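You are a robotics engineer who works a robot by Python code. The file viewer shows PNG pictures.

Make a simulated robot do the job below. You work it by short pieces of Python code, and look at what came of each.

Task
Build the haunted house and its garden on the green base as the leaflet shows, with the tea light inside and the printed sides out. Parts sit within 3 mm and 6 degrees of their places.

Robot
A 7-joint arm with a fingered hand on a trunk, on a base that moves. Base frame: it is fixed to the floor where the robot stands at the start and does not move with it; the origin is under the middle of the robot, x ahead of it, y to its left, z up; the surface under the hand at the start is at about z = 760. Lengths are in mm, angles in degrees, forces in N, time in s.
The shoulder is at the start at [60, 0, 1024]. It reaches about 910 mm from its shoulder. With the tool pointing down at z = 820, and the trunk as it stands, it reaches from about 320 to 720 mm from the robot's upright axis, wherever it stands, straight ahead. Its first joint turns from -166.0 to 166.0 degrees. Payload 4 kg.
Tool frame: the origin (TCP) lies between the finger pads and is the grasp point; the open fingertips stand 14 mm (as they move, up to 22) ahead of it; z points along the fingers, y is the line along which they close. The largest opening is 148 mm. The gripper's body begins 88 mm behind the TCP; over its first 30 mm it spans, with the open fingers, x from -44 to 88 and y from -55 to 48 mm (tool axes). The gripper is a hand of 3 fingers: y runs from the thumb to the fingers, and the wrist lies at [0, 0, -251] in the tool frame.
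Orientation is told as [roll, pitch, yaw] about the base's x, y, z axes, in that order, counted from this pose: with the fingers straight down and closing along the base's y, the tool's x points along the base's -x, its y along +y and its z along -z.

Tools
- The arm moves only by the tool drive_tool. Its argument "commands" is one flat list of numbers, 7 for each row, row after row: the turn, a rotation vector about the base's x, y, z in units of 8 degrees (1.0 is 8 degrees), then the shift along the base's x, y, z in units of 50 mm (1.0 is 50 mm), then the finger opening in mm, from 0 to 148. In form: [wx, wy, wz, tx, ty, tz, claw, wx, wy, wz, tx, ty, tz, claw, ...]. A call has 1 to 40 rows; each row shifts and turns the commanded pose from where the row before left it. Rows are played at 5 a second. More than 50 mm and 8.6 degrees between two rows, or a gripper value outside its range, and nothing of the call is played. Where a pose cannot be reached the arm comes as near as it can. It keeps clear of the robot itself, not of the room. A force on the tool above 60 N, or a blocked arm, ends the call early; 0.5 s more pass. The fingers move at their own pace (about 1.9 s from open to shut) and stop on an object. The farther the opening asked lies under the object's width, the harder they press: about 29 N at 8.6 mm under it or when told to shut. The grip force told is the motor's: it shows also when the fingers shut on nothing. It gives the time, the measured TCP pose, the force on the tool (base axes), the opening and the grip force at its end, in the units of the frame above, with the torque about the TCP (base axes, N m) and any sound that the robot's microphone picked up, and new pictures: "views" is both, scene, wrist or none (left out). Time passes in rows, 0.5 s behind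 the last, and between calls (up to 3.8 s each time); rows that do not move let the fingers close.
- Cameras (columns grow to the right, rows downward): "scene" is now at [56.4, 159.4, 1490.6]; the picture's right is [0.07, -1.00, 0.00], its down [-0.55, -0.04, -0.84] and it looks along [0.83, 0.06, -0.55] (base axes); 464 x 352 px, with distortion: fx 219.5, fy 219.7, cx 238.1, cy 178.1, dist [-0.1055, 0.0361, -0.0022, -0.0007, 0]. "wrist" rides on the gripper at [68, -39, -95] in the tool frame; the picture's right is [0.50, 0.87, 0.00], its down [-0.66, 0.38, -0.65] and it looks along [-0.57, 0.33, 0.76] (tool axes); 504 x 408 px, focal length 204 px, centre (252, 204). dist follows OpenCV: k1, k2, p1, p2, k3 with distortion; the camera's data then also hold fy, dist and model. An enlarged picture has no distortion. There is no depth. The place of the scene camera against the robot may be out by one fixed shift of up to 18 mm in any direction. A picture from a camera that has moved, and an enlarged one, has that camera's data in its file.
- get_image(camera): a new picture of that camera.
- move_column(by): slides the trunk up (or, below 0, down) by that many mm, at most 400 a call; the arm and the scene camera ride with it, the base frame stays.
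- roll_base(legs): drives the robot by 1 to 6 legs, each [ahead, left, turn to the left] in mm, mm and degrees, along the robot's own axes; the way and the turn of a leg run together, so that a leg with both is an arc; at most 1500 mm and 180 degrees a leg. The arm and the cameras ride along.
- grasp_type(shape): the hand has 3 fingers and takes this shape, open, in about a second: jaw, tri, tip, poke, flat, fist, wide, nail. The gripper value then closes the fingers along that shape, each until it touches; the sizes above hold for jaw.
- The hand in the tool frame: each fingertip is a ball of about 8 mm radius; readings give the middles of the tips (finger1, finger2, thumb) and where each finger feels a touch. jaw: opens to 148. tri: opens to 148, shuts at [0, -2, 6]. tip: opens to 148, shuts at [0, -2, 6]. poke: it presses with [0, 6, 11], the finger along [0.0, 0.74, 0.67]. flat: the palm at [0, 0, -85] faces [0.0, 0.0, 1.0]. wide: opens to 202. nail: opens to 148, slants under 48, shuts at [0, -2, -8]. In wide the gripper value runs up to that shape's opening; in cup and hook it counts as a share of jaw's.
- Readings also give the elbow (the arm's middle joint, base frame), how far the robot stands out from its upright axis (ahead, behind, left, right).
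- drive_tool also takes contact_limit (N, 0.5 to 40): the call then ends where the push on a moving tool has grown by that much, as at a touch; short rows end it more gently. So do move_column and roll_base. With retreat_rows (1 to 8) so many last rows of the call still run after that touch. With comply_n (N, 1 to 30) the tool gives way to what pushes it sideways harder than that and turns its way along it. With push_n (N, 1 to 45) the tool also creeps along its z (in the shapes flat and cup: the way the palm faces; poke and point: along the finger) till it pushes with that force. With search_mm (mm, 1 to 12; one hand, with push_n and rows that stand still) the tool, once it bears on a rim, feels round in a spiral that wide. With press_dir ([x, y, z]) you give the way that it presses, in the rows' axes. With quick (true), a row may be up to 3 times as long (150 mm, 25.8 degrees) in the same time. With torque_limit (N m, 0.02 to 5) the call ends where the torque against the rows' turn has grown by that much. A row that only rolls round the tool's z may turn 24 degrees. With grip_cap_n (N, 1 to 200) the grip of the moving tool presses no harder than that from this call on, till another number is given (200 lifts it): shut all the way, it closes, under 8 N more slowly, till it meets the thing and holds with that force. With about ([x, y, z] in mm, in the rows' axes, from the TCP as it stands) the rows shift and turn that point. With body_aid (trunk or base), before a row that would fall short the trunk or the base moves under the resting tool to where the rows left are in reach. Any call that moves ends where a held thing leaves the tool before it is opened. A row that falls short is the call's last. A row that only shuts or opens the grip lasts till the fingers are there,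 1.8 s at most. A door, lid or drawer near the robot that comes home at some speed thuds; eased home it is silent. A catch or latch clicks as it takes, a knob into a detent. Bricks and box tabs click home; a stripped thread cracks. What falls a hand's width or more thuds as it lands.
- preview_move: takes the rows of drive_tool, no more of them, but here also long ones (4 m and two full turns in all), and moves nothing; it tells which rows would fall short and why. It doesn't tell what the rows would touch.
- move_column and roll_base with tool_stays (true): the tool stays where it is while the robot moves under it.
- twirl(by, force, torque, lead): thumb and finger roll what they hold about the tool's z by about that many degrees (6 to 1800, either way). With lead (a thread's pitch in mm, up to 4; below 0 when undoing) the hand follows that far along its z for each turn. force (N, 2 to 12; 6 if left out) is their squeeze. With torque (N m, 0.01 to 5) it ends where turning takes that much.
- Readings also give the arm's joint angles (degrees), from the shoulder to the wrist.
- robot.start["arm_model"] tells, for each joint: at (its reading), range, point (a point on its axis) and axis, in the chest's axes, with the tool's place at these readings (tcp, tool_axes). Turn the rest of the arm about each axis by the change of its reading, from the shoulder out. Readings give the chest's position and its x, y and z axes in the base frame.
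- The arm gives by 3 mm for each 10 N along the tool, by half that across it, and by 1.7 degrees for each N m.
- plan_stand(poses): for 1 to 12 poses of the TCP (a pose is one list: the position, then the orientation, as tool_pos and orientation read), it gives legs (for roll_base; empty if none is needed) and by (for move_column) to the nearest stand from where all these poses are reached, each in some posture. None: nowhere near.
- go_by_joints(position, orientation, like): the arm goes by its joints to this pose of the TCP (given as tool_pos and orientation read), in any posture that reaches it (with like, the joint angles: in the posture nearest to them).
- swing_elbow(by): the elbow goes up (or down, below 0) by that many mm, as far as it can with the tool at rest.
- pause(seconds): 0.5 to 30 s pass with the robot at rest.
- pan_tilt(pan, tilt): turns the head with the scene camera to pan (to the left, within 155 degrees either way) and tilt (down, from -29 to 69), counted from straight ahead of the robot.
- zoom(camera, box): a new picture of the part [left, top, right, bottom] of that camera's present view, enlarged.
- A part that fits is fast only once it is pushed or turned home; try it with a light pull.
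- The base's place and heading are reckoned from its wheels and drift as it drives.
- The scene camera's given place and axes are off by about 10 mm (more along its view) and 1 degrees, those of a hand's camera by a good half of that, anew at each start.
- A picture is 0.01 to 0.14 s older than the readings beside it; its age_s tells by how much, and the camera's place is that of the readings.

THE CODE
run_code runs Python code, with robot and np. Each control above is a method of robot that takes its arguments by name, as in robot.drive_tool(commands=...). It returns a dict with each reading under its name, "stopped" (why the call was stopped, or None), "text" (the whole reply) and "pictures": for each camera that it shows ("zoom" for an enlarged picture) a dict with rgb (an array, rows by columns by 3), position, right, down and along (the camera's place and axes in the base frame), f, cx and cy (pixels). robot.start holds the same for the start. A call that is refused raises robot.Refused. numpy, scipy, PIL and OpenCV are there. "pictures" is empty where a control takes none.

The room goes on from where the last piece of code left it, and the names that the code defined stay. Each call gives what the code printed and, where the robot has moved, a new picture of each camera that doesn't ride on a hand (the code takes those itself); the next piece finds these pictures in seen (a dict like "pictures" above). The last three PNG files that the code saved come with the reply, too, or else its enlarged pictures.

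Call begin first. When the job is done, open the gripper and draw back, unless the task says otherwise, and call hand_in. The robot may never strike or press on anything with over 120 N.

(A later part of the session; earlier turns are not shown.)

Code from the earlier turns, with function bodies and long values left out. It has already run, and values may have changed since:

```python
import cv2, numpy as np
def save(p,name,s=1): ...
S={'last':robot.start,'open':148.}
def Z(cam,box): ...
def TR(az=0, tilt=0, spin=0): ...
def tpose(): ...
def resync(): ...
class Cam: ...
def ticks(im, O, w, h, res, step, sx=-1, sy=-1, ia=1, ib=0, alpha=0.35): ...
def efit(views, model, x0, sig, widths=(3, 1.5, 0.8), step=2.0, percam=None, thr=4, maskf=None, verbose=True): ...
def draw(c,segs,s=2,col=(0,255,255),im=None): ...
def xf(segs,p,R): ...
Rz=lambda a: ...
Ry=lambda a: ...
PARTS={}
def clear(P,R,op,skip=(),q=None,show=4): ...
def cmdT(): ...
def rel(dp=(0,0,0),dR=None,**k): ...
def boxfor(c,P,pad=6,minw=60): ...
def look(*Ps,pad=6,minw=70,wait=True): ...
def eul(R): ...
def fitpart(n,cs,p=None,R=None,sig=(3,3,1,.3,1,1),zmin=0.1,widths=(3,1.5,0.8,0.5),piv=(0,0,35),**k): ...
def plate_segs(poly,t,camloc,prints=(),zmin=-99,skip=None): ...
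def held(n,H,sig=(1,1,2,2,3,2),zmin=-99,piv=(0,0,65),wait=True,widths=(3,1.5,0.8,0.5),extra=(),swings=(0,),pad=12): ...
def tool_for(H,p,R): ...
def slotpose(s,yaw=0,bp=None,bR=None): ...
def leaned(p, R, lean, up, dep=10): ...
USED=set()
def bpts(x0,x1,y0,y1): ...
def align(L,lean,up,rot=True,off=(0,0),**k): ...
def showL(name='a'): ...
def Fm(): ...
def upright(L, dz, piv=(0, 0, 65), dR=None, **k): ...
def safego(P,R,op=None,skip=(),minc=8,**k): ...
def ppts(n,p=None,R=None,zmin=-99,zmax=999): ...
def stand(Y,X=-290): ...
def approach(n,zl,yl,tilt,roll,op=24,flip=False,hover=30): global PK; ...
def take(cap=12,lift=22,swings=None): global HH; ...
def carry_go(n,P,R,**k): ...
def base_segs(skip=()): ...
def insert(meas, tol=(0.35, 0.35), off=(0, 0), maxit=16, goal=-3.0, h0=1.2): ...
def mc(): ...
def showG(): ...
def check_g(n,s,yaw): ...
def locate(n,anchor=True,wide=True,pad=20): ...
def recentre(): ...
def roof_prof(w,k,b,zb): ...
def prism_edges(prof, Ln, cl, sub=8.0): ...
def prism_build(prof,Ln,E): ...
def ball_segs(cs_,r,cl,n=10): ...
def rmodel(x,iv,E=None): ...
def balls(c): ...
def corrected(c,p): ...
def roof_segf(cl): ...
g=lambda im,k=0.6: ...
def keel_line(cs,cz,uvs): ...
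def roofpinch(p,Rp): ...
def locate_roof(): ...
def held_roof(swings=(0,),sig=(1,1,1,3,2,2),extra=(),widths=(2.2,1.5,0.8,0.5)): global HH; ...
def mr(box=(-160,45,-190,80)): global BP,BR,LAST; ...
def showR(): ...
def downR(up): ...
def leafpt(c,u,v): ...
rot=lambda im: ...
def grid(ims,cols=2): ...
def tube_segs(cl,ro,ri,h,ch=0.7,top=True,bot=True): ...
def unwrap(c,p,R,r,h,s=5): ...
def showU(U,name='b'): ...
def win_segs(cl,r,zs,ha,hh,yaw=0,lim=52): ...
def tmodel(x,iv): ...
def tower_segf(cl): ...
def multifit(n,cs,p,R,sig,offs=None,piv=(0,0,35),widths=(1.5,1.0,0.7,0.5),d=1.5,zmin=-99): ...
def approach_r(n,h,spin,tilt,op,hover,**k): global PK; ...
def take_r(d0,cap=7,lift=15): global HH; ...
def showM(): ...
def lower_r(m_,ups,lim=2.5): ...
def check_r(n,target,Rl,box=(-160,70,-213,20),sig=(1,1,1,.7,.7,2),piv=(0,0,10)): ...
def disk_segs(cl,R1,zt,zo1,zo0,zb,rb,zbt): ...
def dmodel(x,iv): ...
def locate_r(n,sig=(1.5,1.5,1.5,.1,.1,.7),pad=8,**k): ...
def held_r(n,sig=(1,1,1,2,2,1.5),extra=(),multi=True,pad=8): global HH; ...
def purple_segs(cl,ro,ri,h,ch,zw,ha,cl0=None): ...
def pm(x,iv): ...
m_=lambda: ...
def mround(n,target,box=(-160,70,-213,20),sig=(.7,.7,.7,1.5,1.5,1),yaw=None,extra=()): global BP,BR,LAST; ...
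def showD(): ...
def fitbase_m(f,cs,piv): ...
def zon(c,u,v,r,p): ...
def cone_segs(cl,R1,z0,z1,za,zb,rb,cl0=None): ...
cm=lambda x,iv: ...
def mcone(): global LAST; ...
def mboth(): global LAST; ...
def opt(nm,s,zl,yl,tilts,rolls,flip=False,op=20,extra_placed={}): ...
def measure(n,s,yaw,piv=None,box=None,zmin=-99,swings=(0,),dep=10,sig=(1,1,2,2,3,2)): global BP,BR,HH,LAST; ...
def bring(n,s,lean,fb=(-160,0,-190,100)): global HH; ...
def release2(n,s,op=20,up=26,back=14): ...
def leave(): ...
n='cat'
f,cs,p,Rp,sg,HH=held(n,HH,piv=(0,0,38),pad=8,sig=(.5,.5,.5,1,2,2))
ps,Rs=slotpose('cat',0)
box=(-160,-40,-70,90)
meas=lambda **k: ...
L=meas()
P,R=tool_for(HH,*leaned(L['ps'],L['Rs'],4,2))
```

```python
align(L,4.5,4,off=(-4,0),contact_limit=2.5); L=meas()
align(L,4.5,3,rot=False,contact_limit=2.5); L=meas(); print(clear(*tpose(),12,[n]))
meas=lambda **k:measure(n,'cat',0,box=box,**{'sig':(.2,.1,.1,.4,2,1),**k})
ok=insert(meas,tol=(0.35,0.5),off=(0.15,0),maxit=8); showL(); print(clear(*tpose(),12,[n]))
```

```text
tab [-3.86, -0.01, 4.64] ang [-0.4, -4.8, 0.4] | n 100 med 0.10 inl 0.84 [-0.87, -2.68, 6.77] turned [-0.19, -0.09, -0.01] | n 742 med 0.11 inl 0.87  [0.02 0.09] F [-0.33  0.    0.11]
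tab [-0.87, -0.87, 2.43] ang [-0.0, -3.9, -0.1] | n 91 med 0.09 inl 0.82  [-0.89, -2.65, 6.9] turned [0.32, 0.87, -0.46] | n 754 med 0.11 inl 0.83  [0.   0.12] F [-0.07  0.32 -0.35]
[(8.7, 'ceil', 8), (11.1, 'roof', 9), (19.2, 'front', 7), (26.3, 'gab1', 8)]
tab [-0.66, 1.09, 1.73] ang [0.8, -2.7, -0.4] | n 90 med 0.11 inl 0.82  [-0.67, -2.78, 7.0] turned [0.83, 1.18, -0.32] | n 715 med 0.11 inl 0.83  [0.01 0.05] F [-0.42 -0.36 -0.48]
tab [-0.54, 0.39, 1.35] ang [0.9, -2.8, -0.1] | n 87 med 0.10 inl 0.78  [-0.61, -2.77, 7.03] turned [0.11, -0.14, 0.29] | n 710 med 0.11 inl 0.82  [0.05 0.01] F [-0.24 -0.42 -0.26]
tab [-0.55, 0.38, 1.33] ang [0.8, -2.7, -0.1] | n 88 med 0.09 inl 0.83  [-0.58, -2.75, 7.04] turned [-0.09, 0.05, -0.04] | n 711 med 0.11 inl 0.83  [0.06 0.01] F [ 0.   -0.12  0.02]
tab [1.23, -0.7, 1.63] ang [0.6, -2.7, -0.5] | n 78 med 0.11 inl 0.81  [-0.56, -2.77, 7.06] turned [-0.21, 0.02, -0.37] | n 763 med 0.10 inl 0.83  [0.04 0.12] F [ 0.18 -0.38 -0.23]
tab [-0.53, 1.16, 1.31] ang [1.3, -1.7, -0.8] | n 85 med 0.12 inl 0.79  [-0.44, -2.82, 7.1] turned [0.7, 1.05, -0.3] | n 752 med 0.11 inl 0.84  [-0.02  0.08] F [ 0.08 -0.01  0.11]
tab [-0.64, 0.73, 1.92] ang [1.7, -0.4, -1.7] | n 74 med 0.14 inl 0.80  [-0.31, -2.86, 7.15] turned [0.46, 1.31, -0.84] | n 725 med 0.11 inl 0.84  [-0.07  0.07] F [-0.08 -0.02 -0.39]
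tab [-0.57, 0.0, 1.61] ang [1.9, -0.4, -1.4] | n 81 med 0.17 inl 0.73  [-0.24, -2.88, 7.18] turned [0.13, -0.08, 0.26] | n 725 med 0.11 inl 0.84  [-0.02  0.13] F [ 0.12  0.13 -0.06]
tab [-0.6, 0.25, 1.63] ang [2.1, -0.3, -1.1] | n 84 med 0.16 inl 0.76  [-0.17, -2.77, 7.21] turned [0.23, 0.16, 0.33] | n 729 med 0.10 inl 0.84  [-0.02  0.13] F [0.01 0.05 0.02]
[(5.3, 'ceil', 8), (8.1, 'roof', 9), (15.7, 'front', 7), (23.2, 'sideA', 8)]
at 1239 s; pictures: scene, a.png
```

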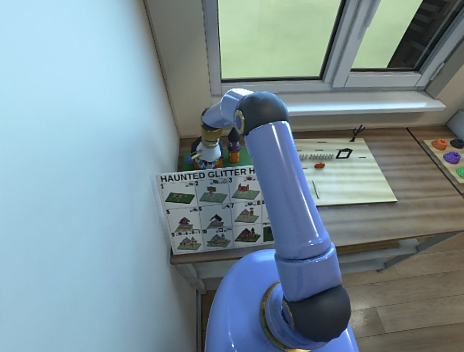

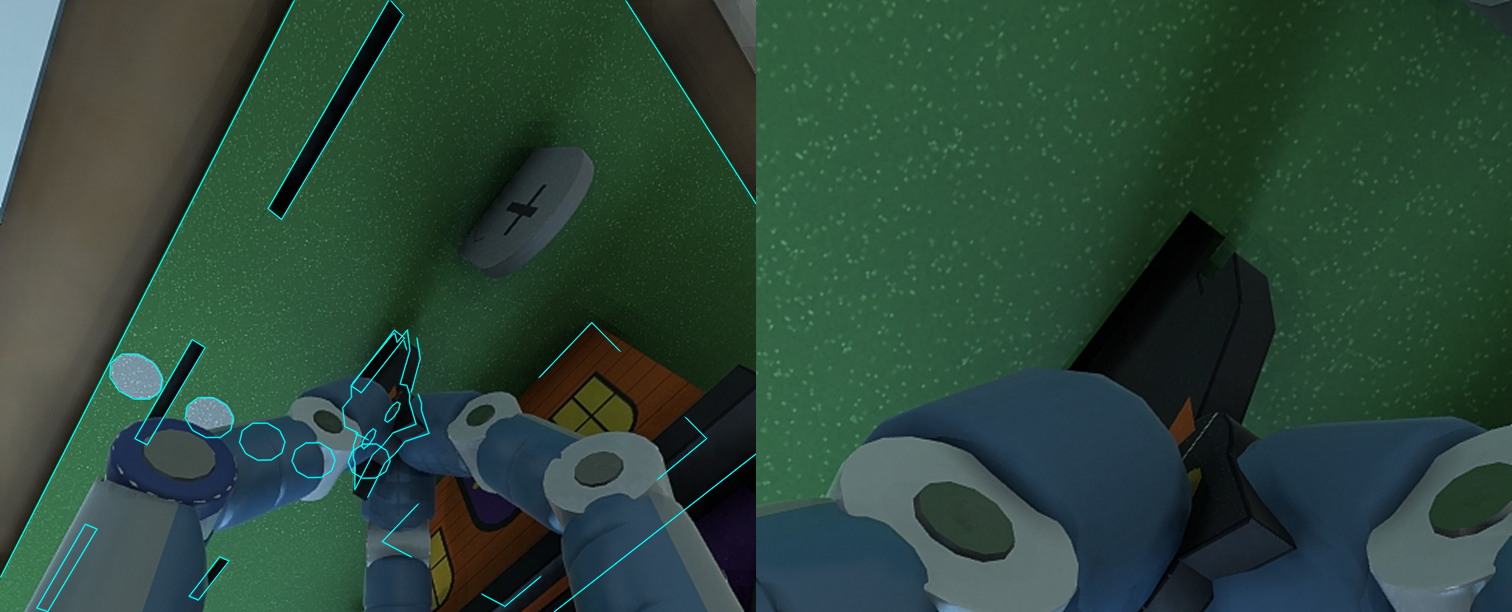

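```python
rel([-13,0,3],step=4,quiet=True)
f,cs,p,Rp,sg,HH=held(n,HH,piv=(0,0,38),pad=8,sig=(.7,.7,.7,1.5,2,2),swings=(0,-2,-4,-6))
f,cs,p,Rp,sg,HH=held(n,HH,piv=(0,0,38),pad=8,sig=(.7,.7,.7,1.5,2,2),widths=(1,.7,.5,.4))
save(np.hstack([draw(cs[0],sg,1.8),draw(cs[0],[],1.8)]),'c'); HCAT=(HH[0].copy(),HH[1].copy())
```

```text
fit n 97 med 0.07 inl 0.84 d [0.01, -0.01, -0.0, -0.79, -0.04, -0.61] sd [0.22, 0.21, 0.55, 0.31, 0.16, 0.4] scores [64, 77, 56, 56]
cat at [ 291.56 -163.91  794.77] [-0.36, -4.6, 0.76] in-hand pivot [-1.04, -2.39, 6.93] turned [-2.55, -4.39, 1.9]
fit n 95 med 0.06 inl 0.89 d [-0.02, 0.02, -0.01, -0.08, -0.03, -0.04] sd [0.23, 0.21, 0.56, 0.29, 0.16, 0.41] scores [77]
cat at [ 291.55 -163.97  794.74] [-0.44, -4.59, 0.72] in-hand pivot [-1.05, -2.39, 6.96] turned [-0.08, 0.0, -0.06]
at 1241 s; pictures: scene, c.png
```

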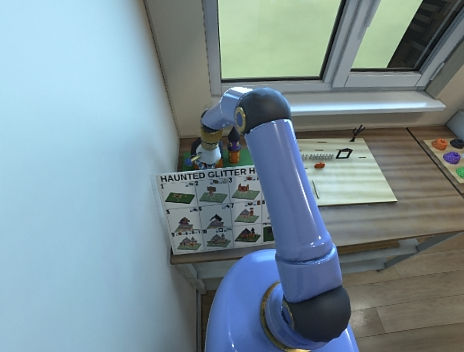

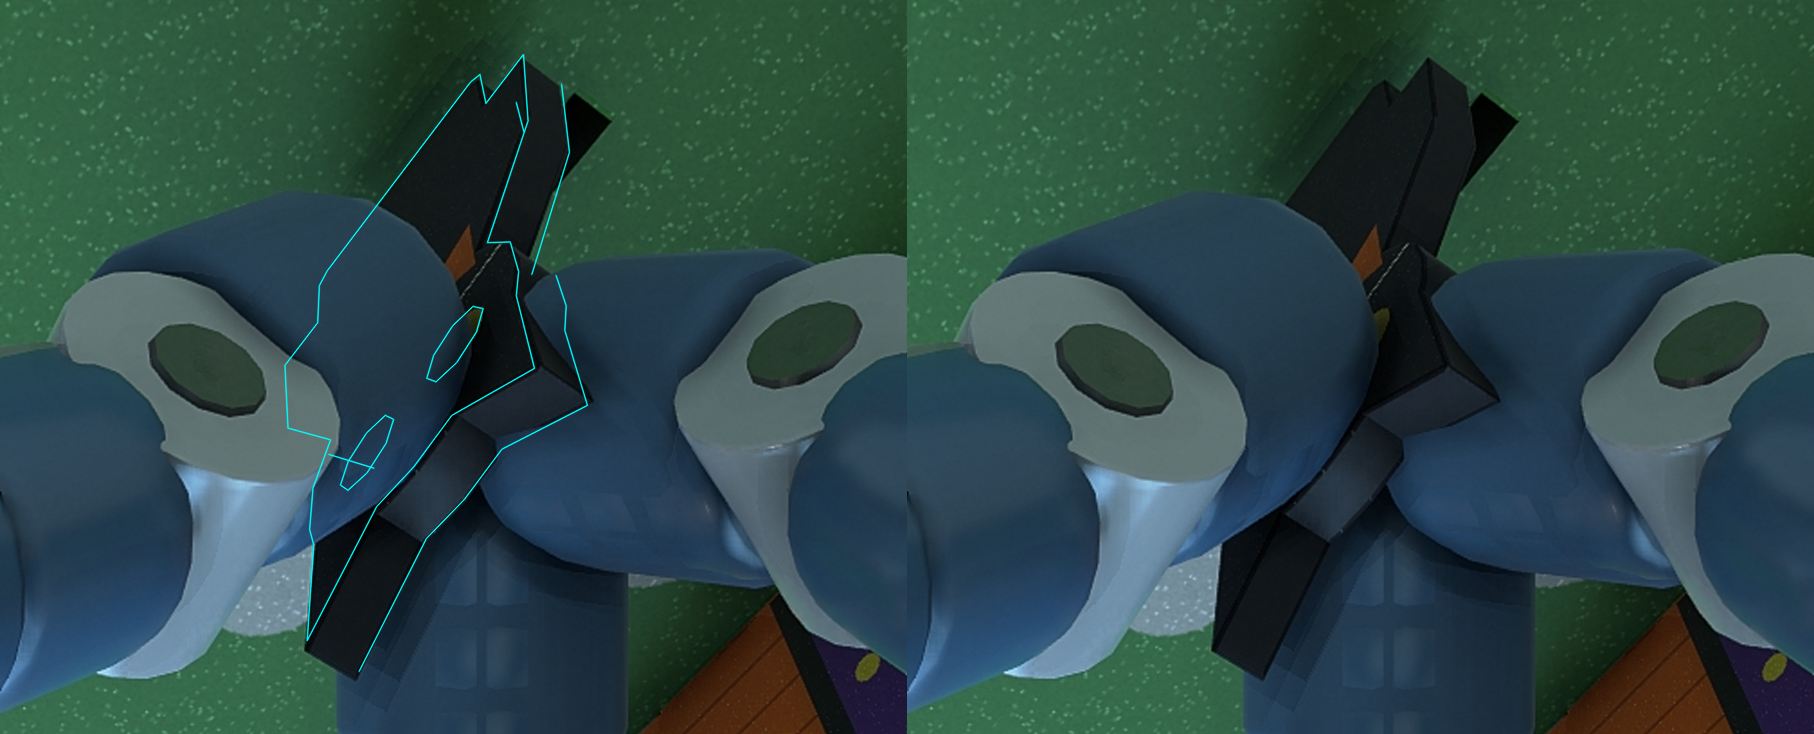

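```python
rel([-7,0,2],step=4,quiet=True)
f,cs,p,Rp,sg,HH=held(n,HH,piv=(0,0,38),pad=8,sig=(.7,.7,.7,1.5,2,2),widths=(1,.7,.5,.4))
PARTS['cat']['keep']=lambda g:g[:,2].max()<16
f,cs,p,Rp,sg,HH=held(n,HH,piv=(0,0,38),pad=8,sig=(.1,.1,.1,1.5,2,1),widths=(1,.7,.5,.4)); PARTS['cat'].pop('keep')
z=Cam(Z('wrist',boxfor(f,np.array([[0,y,zz] for y in (0,17) for zz in(-10,10)])@Rp.T+p,4,40)))
save(np.hstack([draw(z,sg,1.8),draw(z,[],1.8)]),'c'); HCAT=(HH[0].copy(),HH[1].copy())
```

```text
fit n 98 med 0.08 inl 0.90 d [0.0, -0.02, -0.03, -0.02, 0.01, -0.07] sd [0.23, 0.21, 0.56, 0.29, 0.16, 0.42] scores [86]
cat at [ 285.87 -163.96  797.68] [-0.56, -4.56, 0.67] in-hand pivot [-1.16, -2.35, 7.01] turned [-0.01, 0.06, -0.04]
fit n 40 med 0.06 inl 0.97 d [0.0, 0.0, -0.0, -0.05, 0.03, -0.04] sd [0.1, 0.1, 0.1, 0.29, 0.18, 0.65] scores [37]
cat at [ 285.86 -163.98  797.68] [-0.58, -4.55, 0.52] in-hand pivot [-1.15, -2.35, 7.02] turned [-0.03, 0.01, -0.16]
at 1243 s; pictures: scene, c.png
```

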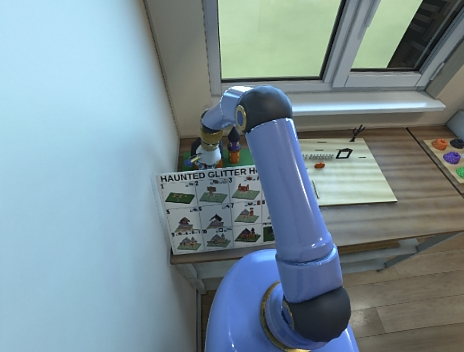

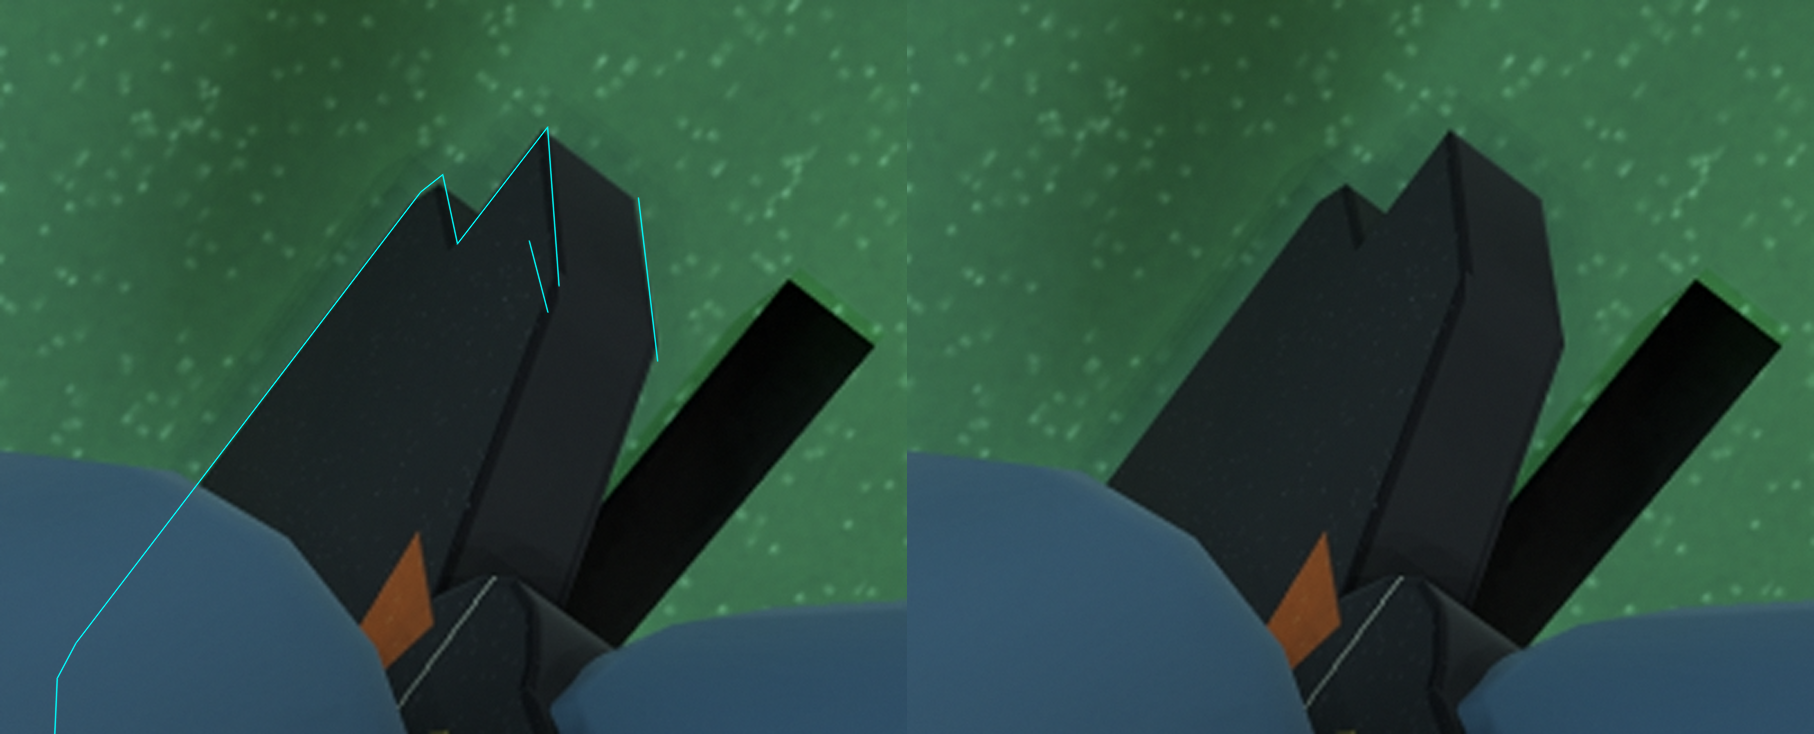

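```python
FZ=(1e-4,)*6
meas=lambda **k:measure(n,'cat',0,box=box,**{'sig':FZ,**k})
L=meas(); align(L,4.5,3,off=(-2.5,0.3),contact_limit=2.5); L=meas()
align(L,4.5,2,rot=False,off=(0,0.3),contact_limit=2.5); L=meas()
def showT(y0=0,y1=17):
    L=LAST; z=Cam(Z('wrist',boxfor(L['f'],np.array([[0,y,zz] for y in (y0,y1) for zz in(-10,10)])@L['R'].T+L['p'],4,40)))
    save(np.hstack([draw(z,np.vstack([L['sg'],xf(base_segs(USED),L['bp'],L['bR'])]),1.6),draw(z,[],1.6,im=cv2.resize(g(z.im,0.55),None,fx=1.6,fy=1.6,interpolation=cv2.INTER_CUBIC))]),'a')
g=lambda im,k=0.6:(255*(im/255.)**k).astype(np.uint8)
showT()
```

```text
tab [-15.91, -2.34, 7.24] ang [-0.6, -4.7, 0.6] | n 98 med 0.09 inl 0.89  [-1.15, -2.35, 7.02] turned [-0.0, 0.0, 0.0] | n 820 med 0.12 inl 0.86  [0.02 0.13] F [-0.14  0.32 -0.2 ]
tab [-2.51, 0.19, 2.6] ang [-0.1, -4.6, 0.1] | n 97 med 0.08 inl 0.85  [-1.15, -2.35, 7.02] turned [-0.0, 0.0, 0.0] | n 733 med 0.11 inl 0.86  [0.08 0.33] F [ 0.05 -0.16 -0.01]
tab [-0.82, 0.11, 1.86] ang [0.0, -4.1, 0.1] | n 94 med 0.10 inl 0.79  [-1.15, -2.35, 7.02] turned [-0.0, 0.0, 0.0] | n 752 med 0.11 inl 0.83  [0.02 0.12] F [-0.06 -0.03  0.1 ]
at 1246 s; pictures: scene, a.png
```

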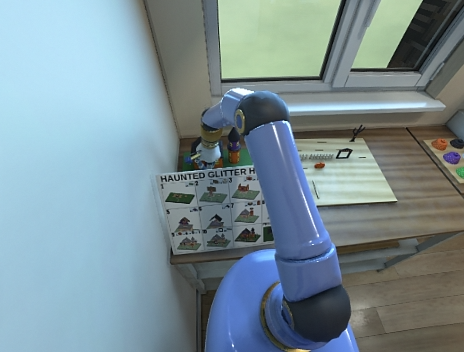

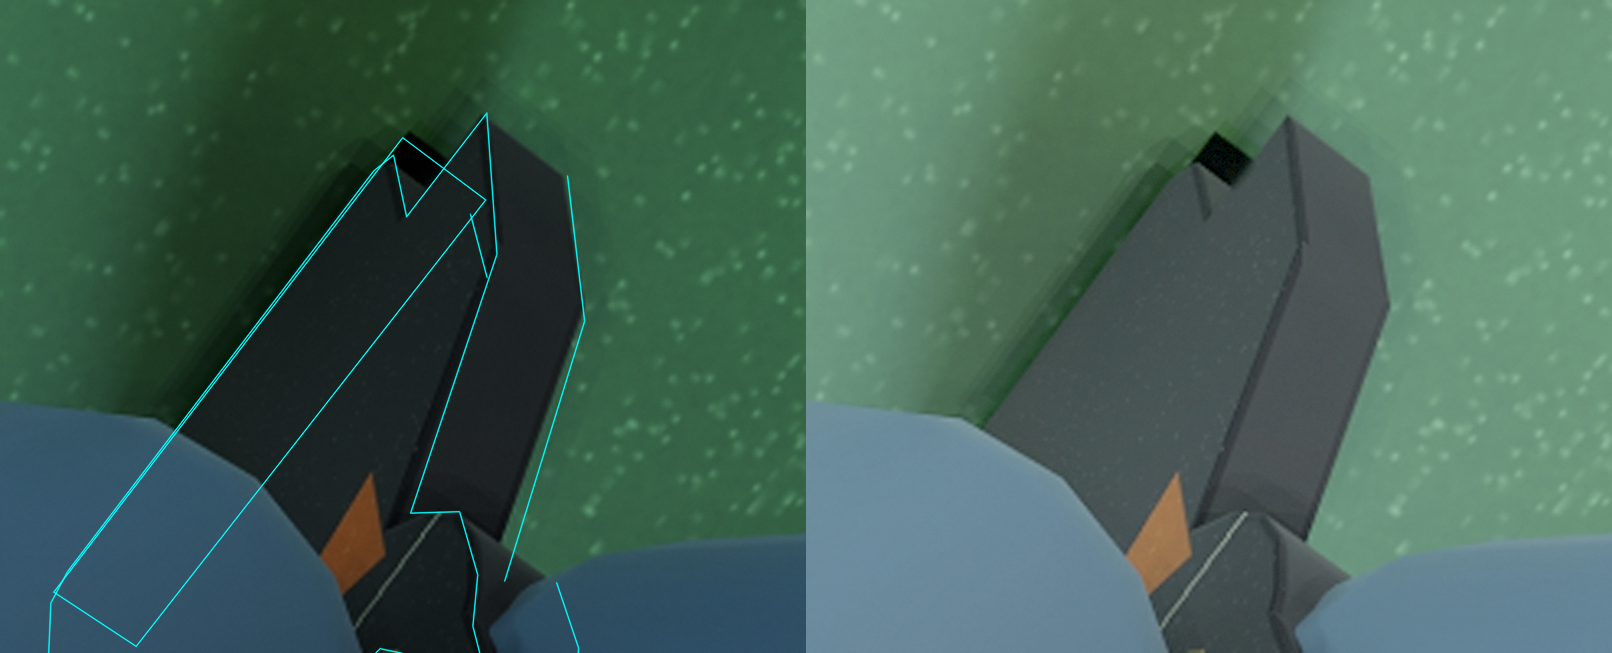

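```python
ok=insert(meas,tol=(0.35,0.6),off=(0.15,0.7),maxit=9); showT(); print(clear(*tpose(),12,[n]))
```

```text
tab [0.16, 0.87, 2.1] ang [-0.0, -4.2, 0.1] | n 90 med 0.14 inl 0.69  [-1.15, -2.35, 7.02] turned [0.0, -0.0, -0.0] | n 743 med 0.10 inl 0.84  [0.04 0.03] F [ 0.18 -0.28  0.2 ]
tab [0.29, 0.94, 0.89] ang [-0.0, -4.1, 0.1] | n 95 med 0.18 inl 0.69  [-1.15, -2.35, 7.02] turned [0.0, -0.0, -0.0] | n 722 med 0.10 inl 0.84  [-0.03  0.07] F [ 0.44 -0.24 -0.24]
tab [0.43, 0.19, -0.88] ang [-0.0, -4.2, 0.1] | n 93 med 0.17 inl 0.71  [-1.15, -2.35, 7.02] turned [0.0, -0.0, -0.0] | n 703 med 0.11 inl 0.84  [0.15 0.14] F [ 0.1  -0.17  0.23]
tab [0.55, 0.29, -2.8] ang [-0.0, -4.1, 0.1] | n 98 med 0.15 inl 0.82  [-1.15, -2.35, 7.02] turned [0.0, -0.0, -0.0] | n 700 med 0.11 inl 0.83  [0.04 0.07] F [ 0.18 -0.03  0.51]
tab [0.59, 0.7, -5.26] ang [-0.1, -4.3, 0.1] | n 92 med 0.16 inl 0.75  [-1.15, -2.35, 7.02] turned [0.0, -0.0, -0.0] | n 678 med 0.10 inl 0.86  [0.11 0.19] F [ 0.02 -0.04 -0.14]
IN
[(5.8, 'ceil', 8), (9.8, 'roof', 9), (15.9, 'front', 8), (23.6, 'sideA', 8)]
at 1252 s; pictures: scene, a.png
```

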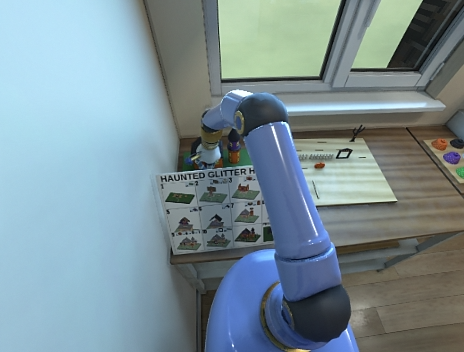

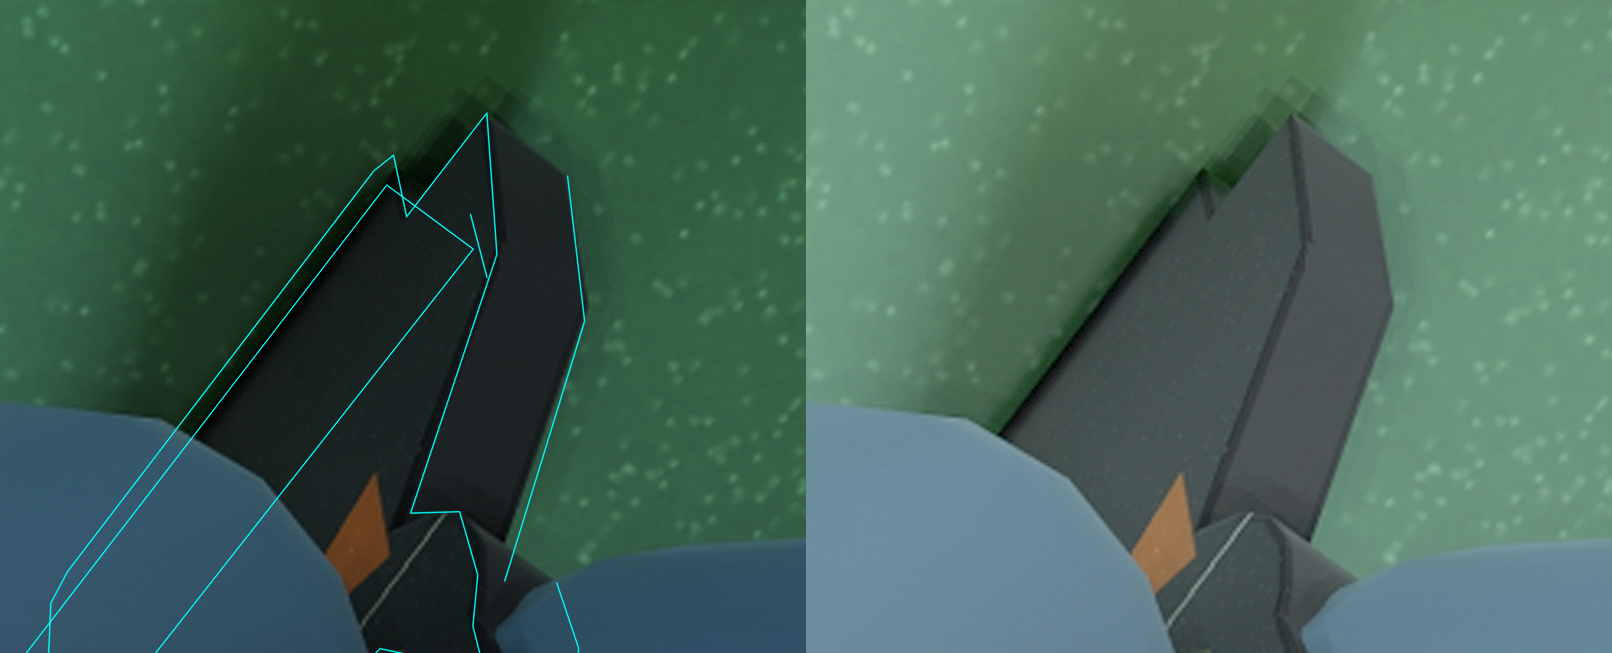

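```python
piv=(0,0,38); dR=Ry(-1.5)@Rz(-7); P,R=cmdT(); print(clear(P+[2.6,0,-5],dR@R,20,[n]))
LAST['ps']=LAST['ps']+[0.2,0.6,0]
upright(LAST,1.5,piv=piv,dR=dR,contact_limit=4); print(Fm(),S['last']['touch'],S['last']['fingertips'])
r=rel([0,0,-5.5],step=0.75,contact_limit=3)
f,cs=look(ppts('cat',*slotpose('cat',0)),bpts(*box),pad=10); bp,bR,t2=fitbase_m(f,cs[1:],(-92,4,0)); ps,Rs=slotpose('cat',0,bp,bR)
p,Rp,sg=fitpart(n,cs[:1],ps,Rs,sig=(.5,.5,1.5,1,2,1),zmin=0,piv=(0,0,0),widths=(1.5,1,.7,.5)); print((p-ps)@bR,eul(bR.T@Rp),Fm())
save(np.hstack([draw(cs[0],sg,1.6),draw(cs[0],[],1.6)]),'a')
```

```text
[(6.9, 'ceil', 8), (11.3, 'roof', 9), (15.6, 'front', 8), (20.2, 'tomb', 3)]
 upright [ 3.01 -0.45 -1.45]
[-0.67  0.53 -0.4 ] [None, [-5.3, 2.2, 6.7], [0.3, -4.8, 6.1]] [[4.3, 6.4, 5.1], [-8.8, 5.0, 6.4], [-0.3, -8.2, 6.0]]
t 1256.4 T-pos [ 304.08 -161.86  825.8 ] F [-0.73  0.34  1.7 ] Tq [0.01, 0.05, 0.01] open 2.1 grip 8.2 stop stopped in row 8: the force on the tool changed by as much as was asked; the commanded pose now lies on the row's line, as far along as the tool got {'touch': [None, [-5.1, 1.8, 6.2], [0.7, -3.8, 5.7]]}
 fit n 83 med 0.10 inl 0.86 d [-0.01, 0.02, -0.12, 0.2, 0.16, -0.18] sd [0.25, 0.23, 0.83, 0.37, 0.34, 0.46]
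[ 0.18  0.7  -0.95] [0.24, 0.23, -1.94] [-0.84  0.77  1.38]
at 1257 s; pictures: scene, a.png
```

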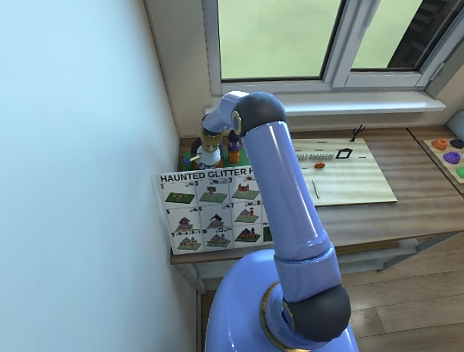

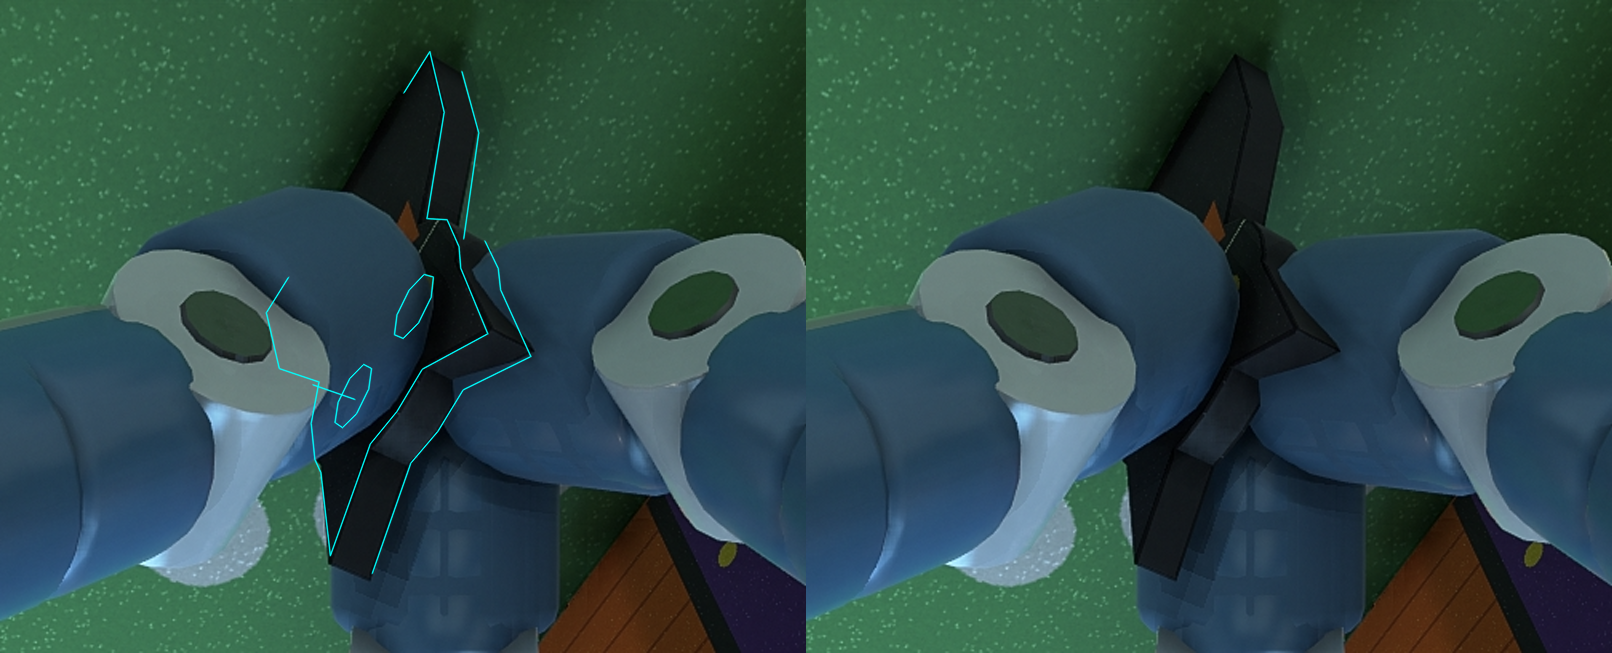

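```python
release2('cat','cat',up=30)
leave()
stand(-660,-295); resync()
approach('pump',23,0,2,10,op=24,hover=35)
```

```text
[(7.6, 'ceil', 8), (12.9, 'roof', 9), (16.7, 'front', 8), (22.6, 'sideA', 8)]
t 1259.2 T-pos [ 304.67 -161.32  825.1 ] F [0.06 0.19 0.  ] Tq [-0.01, 0.03, -0.01] open 21.1 grip 0.1 stop None {}
 fit n 167 med 0.09 inl 0.86 d [-0.02, 0.03, 0.04, 0.03, -0.01, -0.18] sd [0.17, 0.16, 0.46, 0.18, 0.19, 0.27]
placed cat [0.01, 0.69, 0.0] [0.01, 0.08, -1.69]  fit n 730 med 0.12 inl 0.84 
robot (array([-312.05, -373.88]), np.float64(0.26063747739381427)) stop None [634.0, 329.0, 328.0, 293.0] tool [ 281.07 -397.51  988.8 ]
robot (array([-308.49, -664.95]), np.float64(0.16063747739380574)) stop None [633.0, 329.0, 328.0, 285.0] tool [ 280.72 -690.56  989.  ]
robot (array([-294.51, -659.85]), np.float64(-0.23936252260618573)) stop None [632.0, 337.0, 328.0, 281.0] tool [ 294.05 -688.09  990.  ]
pump seen at [ 321.4  -656.52  777.81] [-0.03, 0.33, -2.17] off [-3.49 -2.28  2.71]  fit n 67 med 0.15 inl 0.69 d  score 57
reanchor [-3.49 -2.28] -0.0 robot (array([-290.8 , -657.54]), np.float64(-0.23936252260618573))
pump seen at [ 324.91 -654.34  777.62] [-0.05, 0.41, -2.1] off [ 0.02 -0.1   2.52]  fit n 67 med 0.16 inl 0.64 d  score 58
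 servo [ -6.08  -4.49 -31.98] [0.18, 0.16, -0.26]
t 1275.1 T-pos [ 325.5  -656.98  806.  ] F [-0.67  0.53  0.6 ] Tq [-0.01, 0.01, -0.02] open 24.1 grip 0.1 stop None {}
pump seen at [ 324.48 -654.14  778.14] [-0.04, 0.1, -2.08] off [-0.41  0.1   3.04]  fit n 109 med 0.16 inl 0.70 d score 91
 left [0.46 1.24 0.6 ]
 servo [0.46 1.24 0.6 ] [-0.42, -0.32, -0.17]
pump seen at [ 324.07 -653.48  777.35] [-0.03, 0.03, -2.14] off [-0.82  0.76  2.25]  fit n 108 med 0.15 inl 0.72 d score 91
 left [ 0.25  0.32 -0.38]
at 1277 s; pictures: scene, b.png, a.png
```

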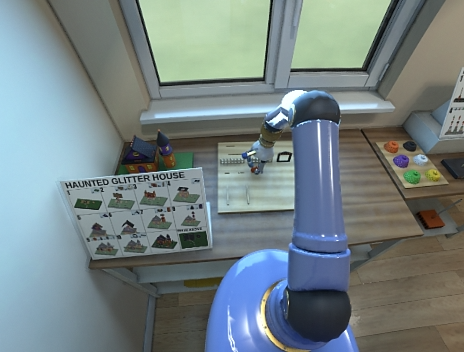

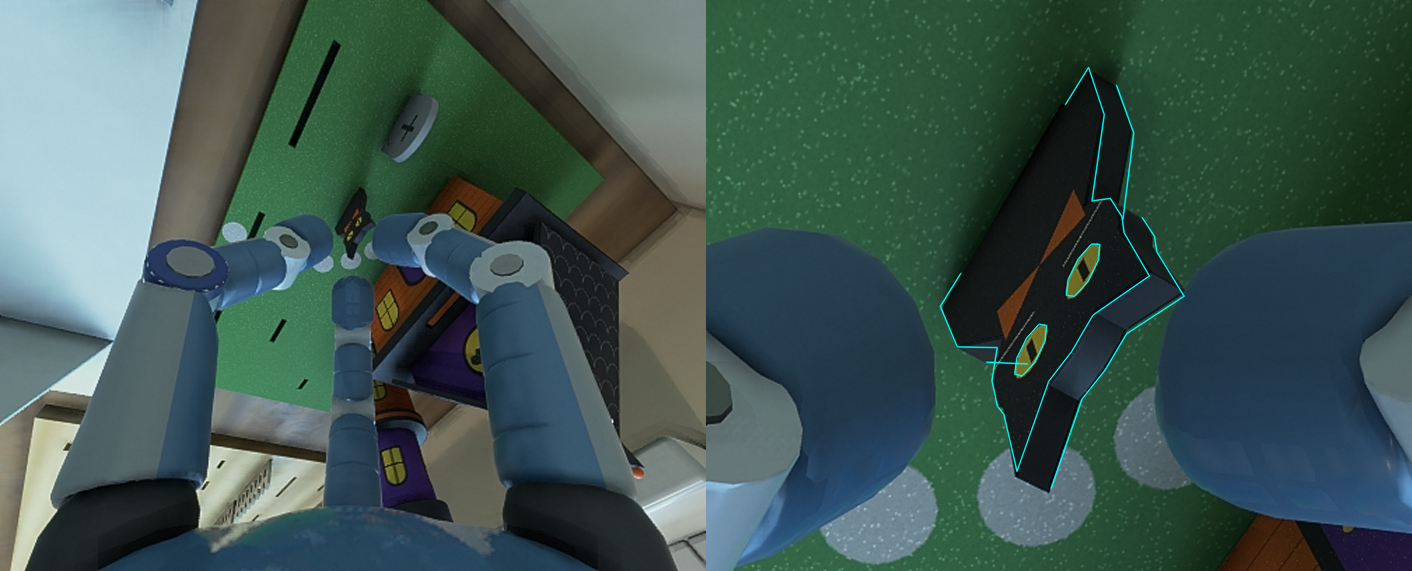

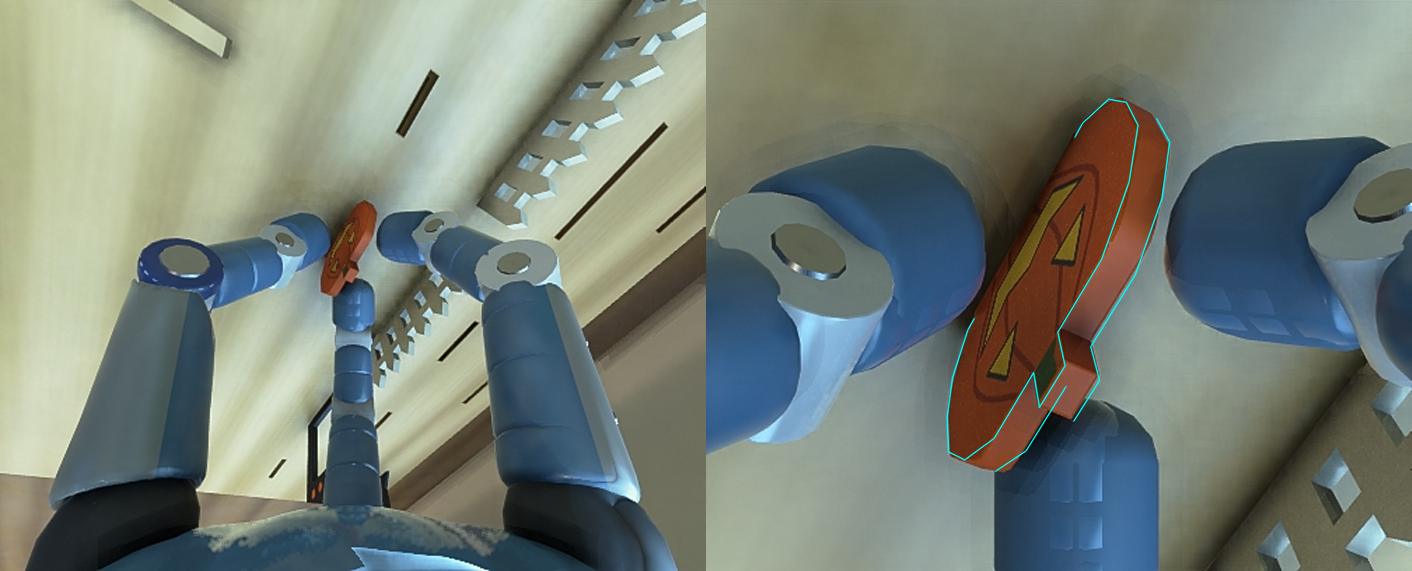

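```python
P,R=cmdT(); safego(P+[0,0,45],R,step=10,minc=2,skip=['pump'])
PU=[]
for P_,R_ in (([280,-660,825],TR(0,25,-45)),([285,-620,835],TR(0,15,-75)),([290,-700,830],TR(0,15,-5))):
    safego(P_+np.array([0,0,30]),R_,op=100,step=20,astep=5); safego(P_,R_,step=15)
    f,cs=look(ppts('pump',zmin=0),ppts('fen1',zmin=0),pad=15); PU.append((f,cs[0],cs[1]))
d=PARTS['pump']
ims=[ticks(t[1].warp(d['p']+d['R']@[-2,0,18],d['R']@[0,-1,0],np.array([0,0,-1.]),60,50,10),[0,0,18],60,50,10,5,ia=1,ib=2,alpha=.15) for t in PU]
save(np.hstack(ims),'a'); save(np.hstack([t[1].im for t in PU]),'b',1.2)
```

```text
at 1290 s; pictures: scene, a.png, b.png
```

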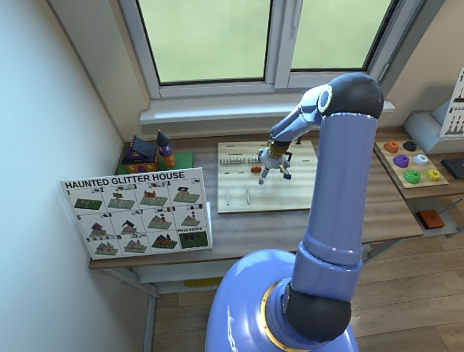

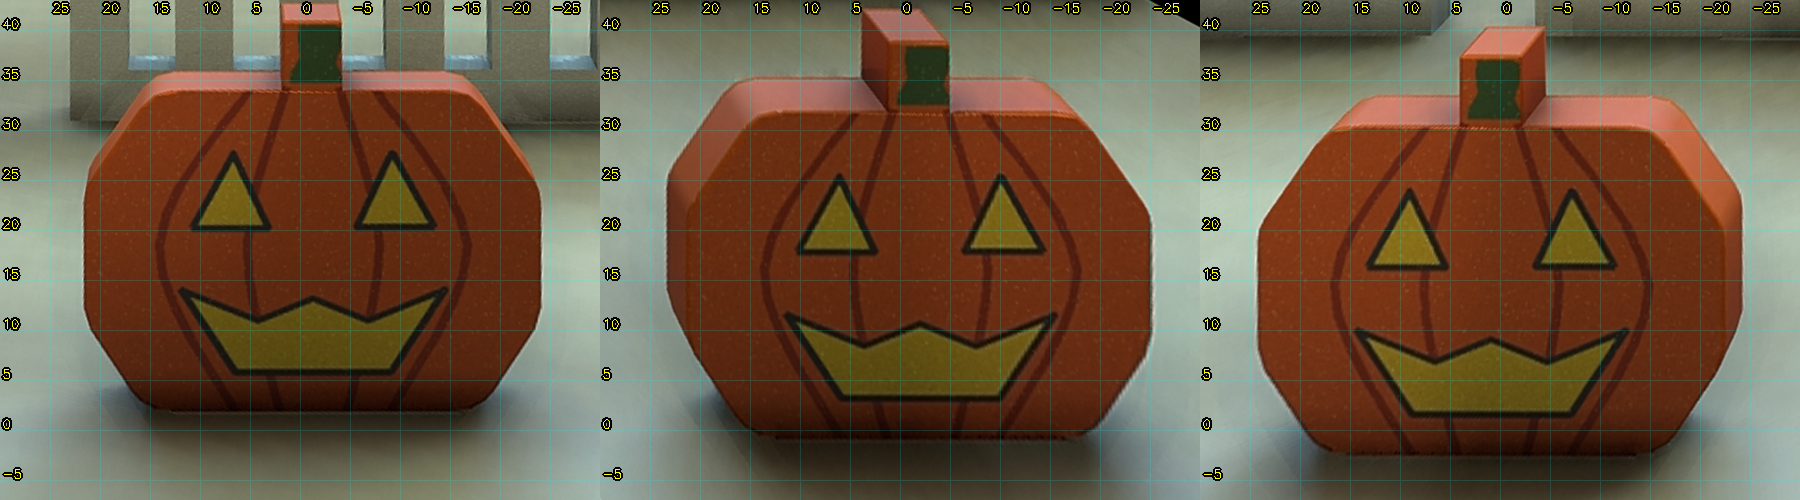

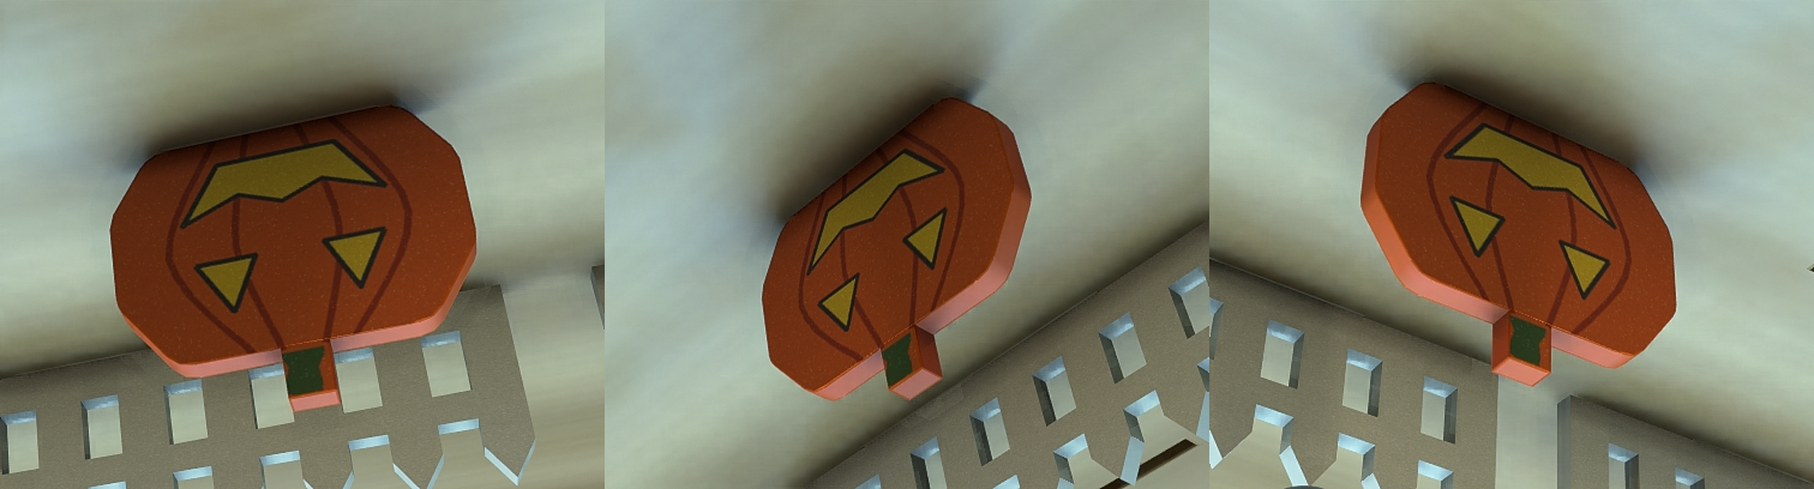

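```python
def pump_shape(v):
    b,z1,w,z2,t,H,sw,sh,ey,ez0,ez1,ew,mz0,mw0,mw1,mz1,mw2,mz2,mz3=v
    half=[(12.8,-10),(14,-8.8),(14,0),(b,0),(w,z1),(w,z2),(t,H),(sw,H),(sw,sh)]
    poly=half+[(-y,z) for y,z in half[::-1]]; pr=[]
    lp=lambda P_:[(np.array(P_[i],float),np.array(P_[(i+1)%len(P_)],float)) for i in range(len(P_))]
    for s in (1,-1): pr+=lp([(s*ey,ez1),(s*ey-ew,ez0),(s*ey+ew,ez0)])
    pr+=lp([(-mw0,mz0),(mw0,mz0),(mw1,mz1),(mw2,mz2),(0,mz3),(-mw2,mz2),(-mw1,mz1)])
    return poly,pr
v0=np.array([17,9.5,23,22,16,32,3,39,8,18.6,24.7,3.2,4.2,7.5,12.3,11.3,5.5,8.6,11])
d=PARTS['pump']; print(np.array(d['poly'])[:6].tolist()); d['poly'],d['prints']=pump_shape(v0)
PUC=[]
for t,dz in zip(PU,(2,-0.7,-2.4)):
    p,Rp,sg,txt=multifit('pump',[t[1]],d['p']+[0,0,dz],d['R'],(1.5,1.5,1.5,.1,.1,.3),piv=(0,0,18),d=1.2,zmin=0); print(p-d['p'],txt); PUC.append(corrected(t[1],np.r_[d['p']-p,0,0,0]))
def pum(x,iv):
    poly,pr=pump_shape(x[3:]); return xf(plate_segs(poly,4,(PUC[iv].o-d['p'])@d['R'],pr,0),x[:3],d['R'])
x0,sd,pc=efit([[c] for c in PUC],pum,np.r_[d['p'],v0],[1,1,1,1,1,.02,1,1,.3,.3,.5]+[.5]*11,widths=(0.8,0.5,0.35),percam=[.8,.8,.8,.1,.1,.2],step=1.0,thr=3); print(x0)
PUC=[corrected(PUC[i],pc[i]) for i in range(3)]
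save(np.hstack([draw(PUC[i],pum(x0,i),1.25) for i in range(3)]),'a'); d['poly'],d['prints']=pump_shape(x0[3:])
```

```text
[[-14.0, 0.0], [-14.0, -8.8], [-12.8, -10.0], [12.8, -10.0], [14.0, -8.8], [14.0, 0.0]]
[ 0.45 -1.3   1.63]  fit n 178 med 0.06 inl 0.91[162, 162, 162, 162, 164, 167, 165]
[-1.15 -1.08  0.65]  fit n 177 med 0.07 inl 0.93[171, 79, 173, 69, 174, 172, 173]
[-2.22 -0.45  0.04]  fit n 176 med 0.05 inl 0.93[171, 173, 171, 172, 172, 172, 173]
fit n 819 med 0.04 inl 1.00
[ 325.12 -654.1   775.01   16.99    9.04   23.     22.04   15.91   32.04    3.02   38.99    8.13   18.56   25.01    3.3     4.04    7.56   12.37
   11.3     5.51    8.56   10.8 ]
at 1290 s; pictures: a.png
```

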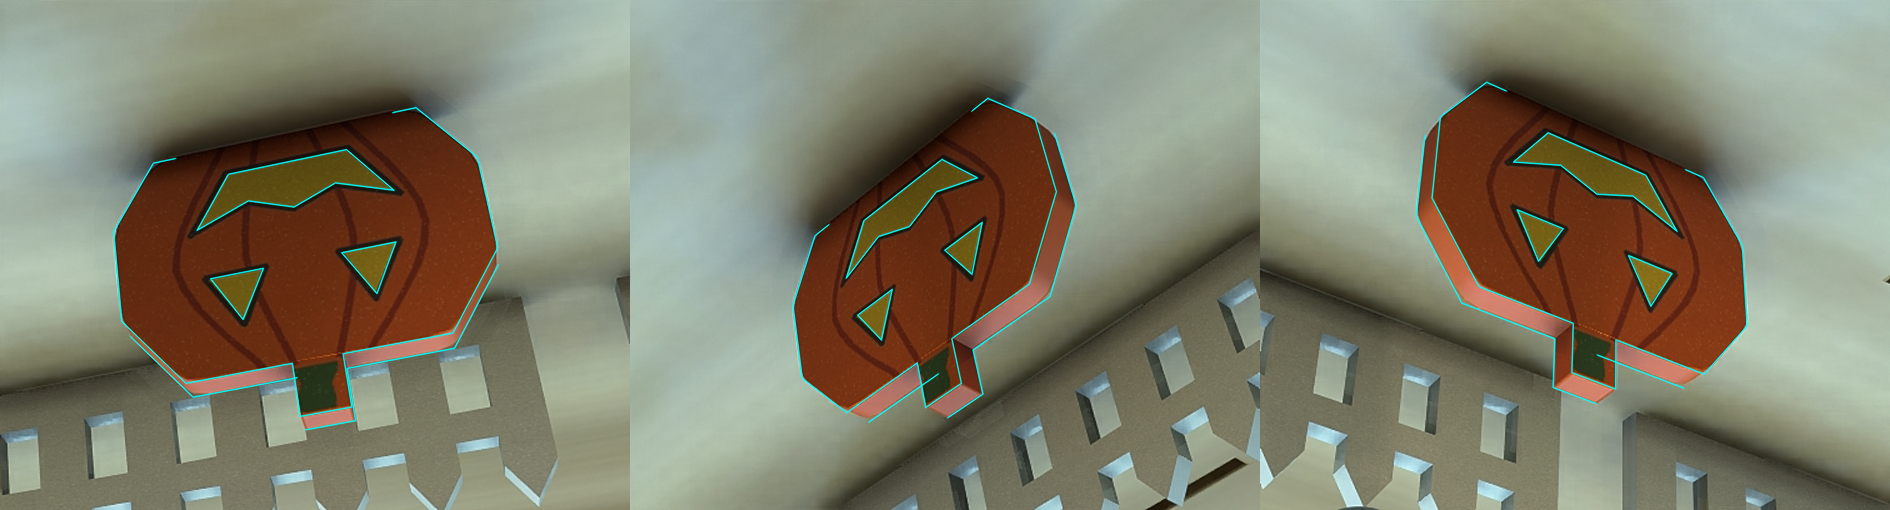

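```python
safego([290,-680,880],TR(0,10,-40),step=20); safego([300,-660,880],TR(0,5,-90),op=24,step=20)
approach('pump',23,0,2,10,op=24,hover=30)
```

```text
pump seen at [ 324.73 -656.04  775.29] [0.09, 0.07, -2.09] off [-0.16 -1.8   0.19]  fit n 139 med 0.04 inl 0.94 d score 136
reanchor [-0.16 -1.8 ] -0.11 robot (array([-290.64, -656.95]), np.float64(-0.1267156002404164))
pump seen at [ 324.84 -654.16  775.45] [0.07, 0.02, -2.03] off [-0.05  0.08  0.35]  fit n 140 med 0.04 inl 0.94 d score 135
 servo [ -1.91  -2.13 -27.42] [-0.15, 0.1, -0.22]
t 1298.8 T-pos [ 325.59 -654.1   804.1 ] F [-0.47 -0.79 -0.9 ] Tq [-0.03, -0.01, 0.03] open 24.0 grip 0.2 stop None {}
pump seen at [ 324.02 -653.81  776.95] [0.07, 0.15, -2.06] off [-0.87  0.43  1.85]  fit n 182 med 0.05 inl 0.95 d score 178
 left [ 0.75 -0.29  0.37]
 servo [ 0.75 -0.29  0.37] [-0.18, -0.0, -0.16]
pump seen at [ 323.9  -651.77  777.  ] [0.09, 0.13, -2.09] off [-0.99  2.47  1.9 ]  fit n 182 med 0.05 inl 0.93 d score 175
 left [ 0.52 -0.45 -0.23]
at 1300 s; pictures: scene, a.png
```

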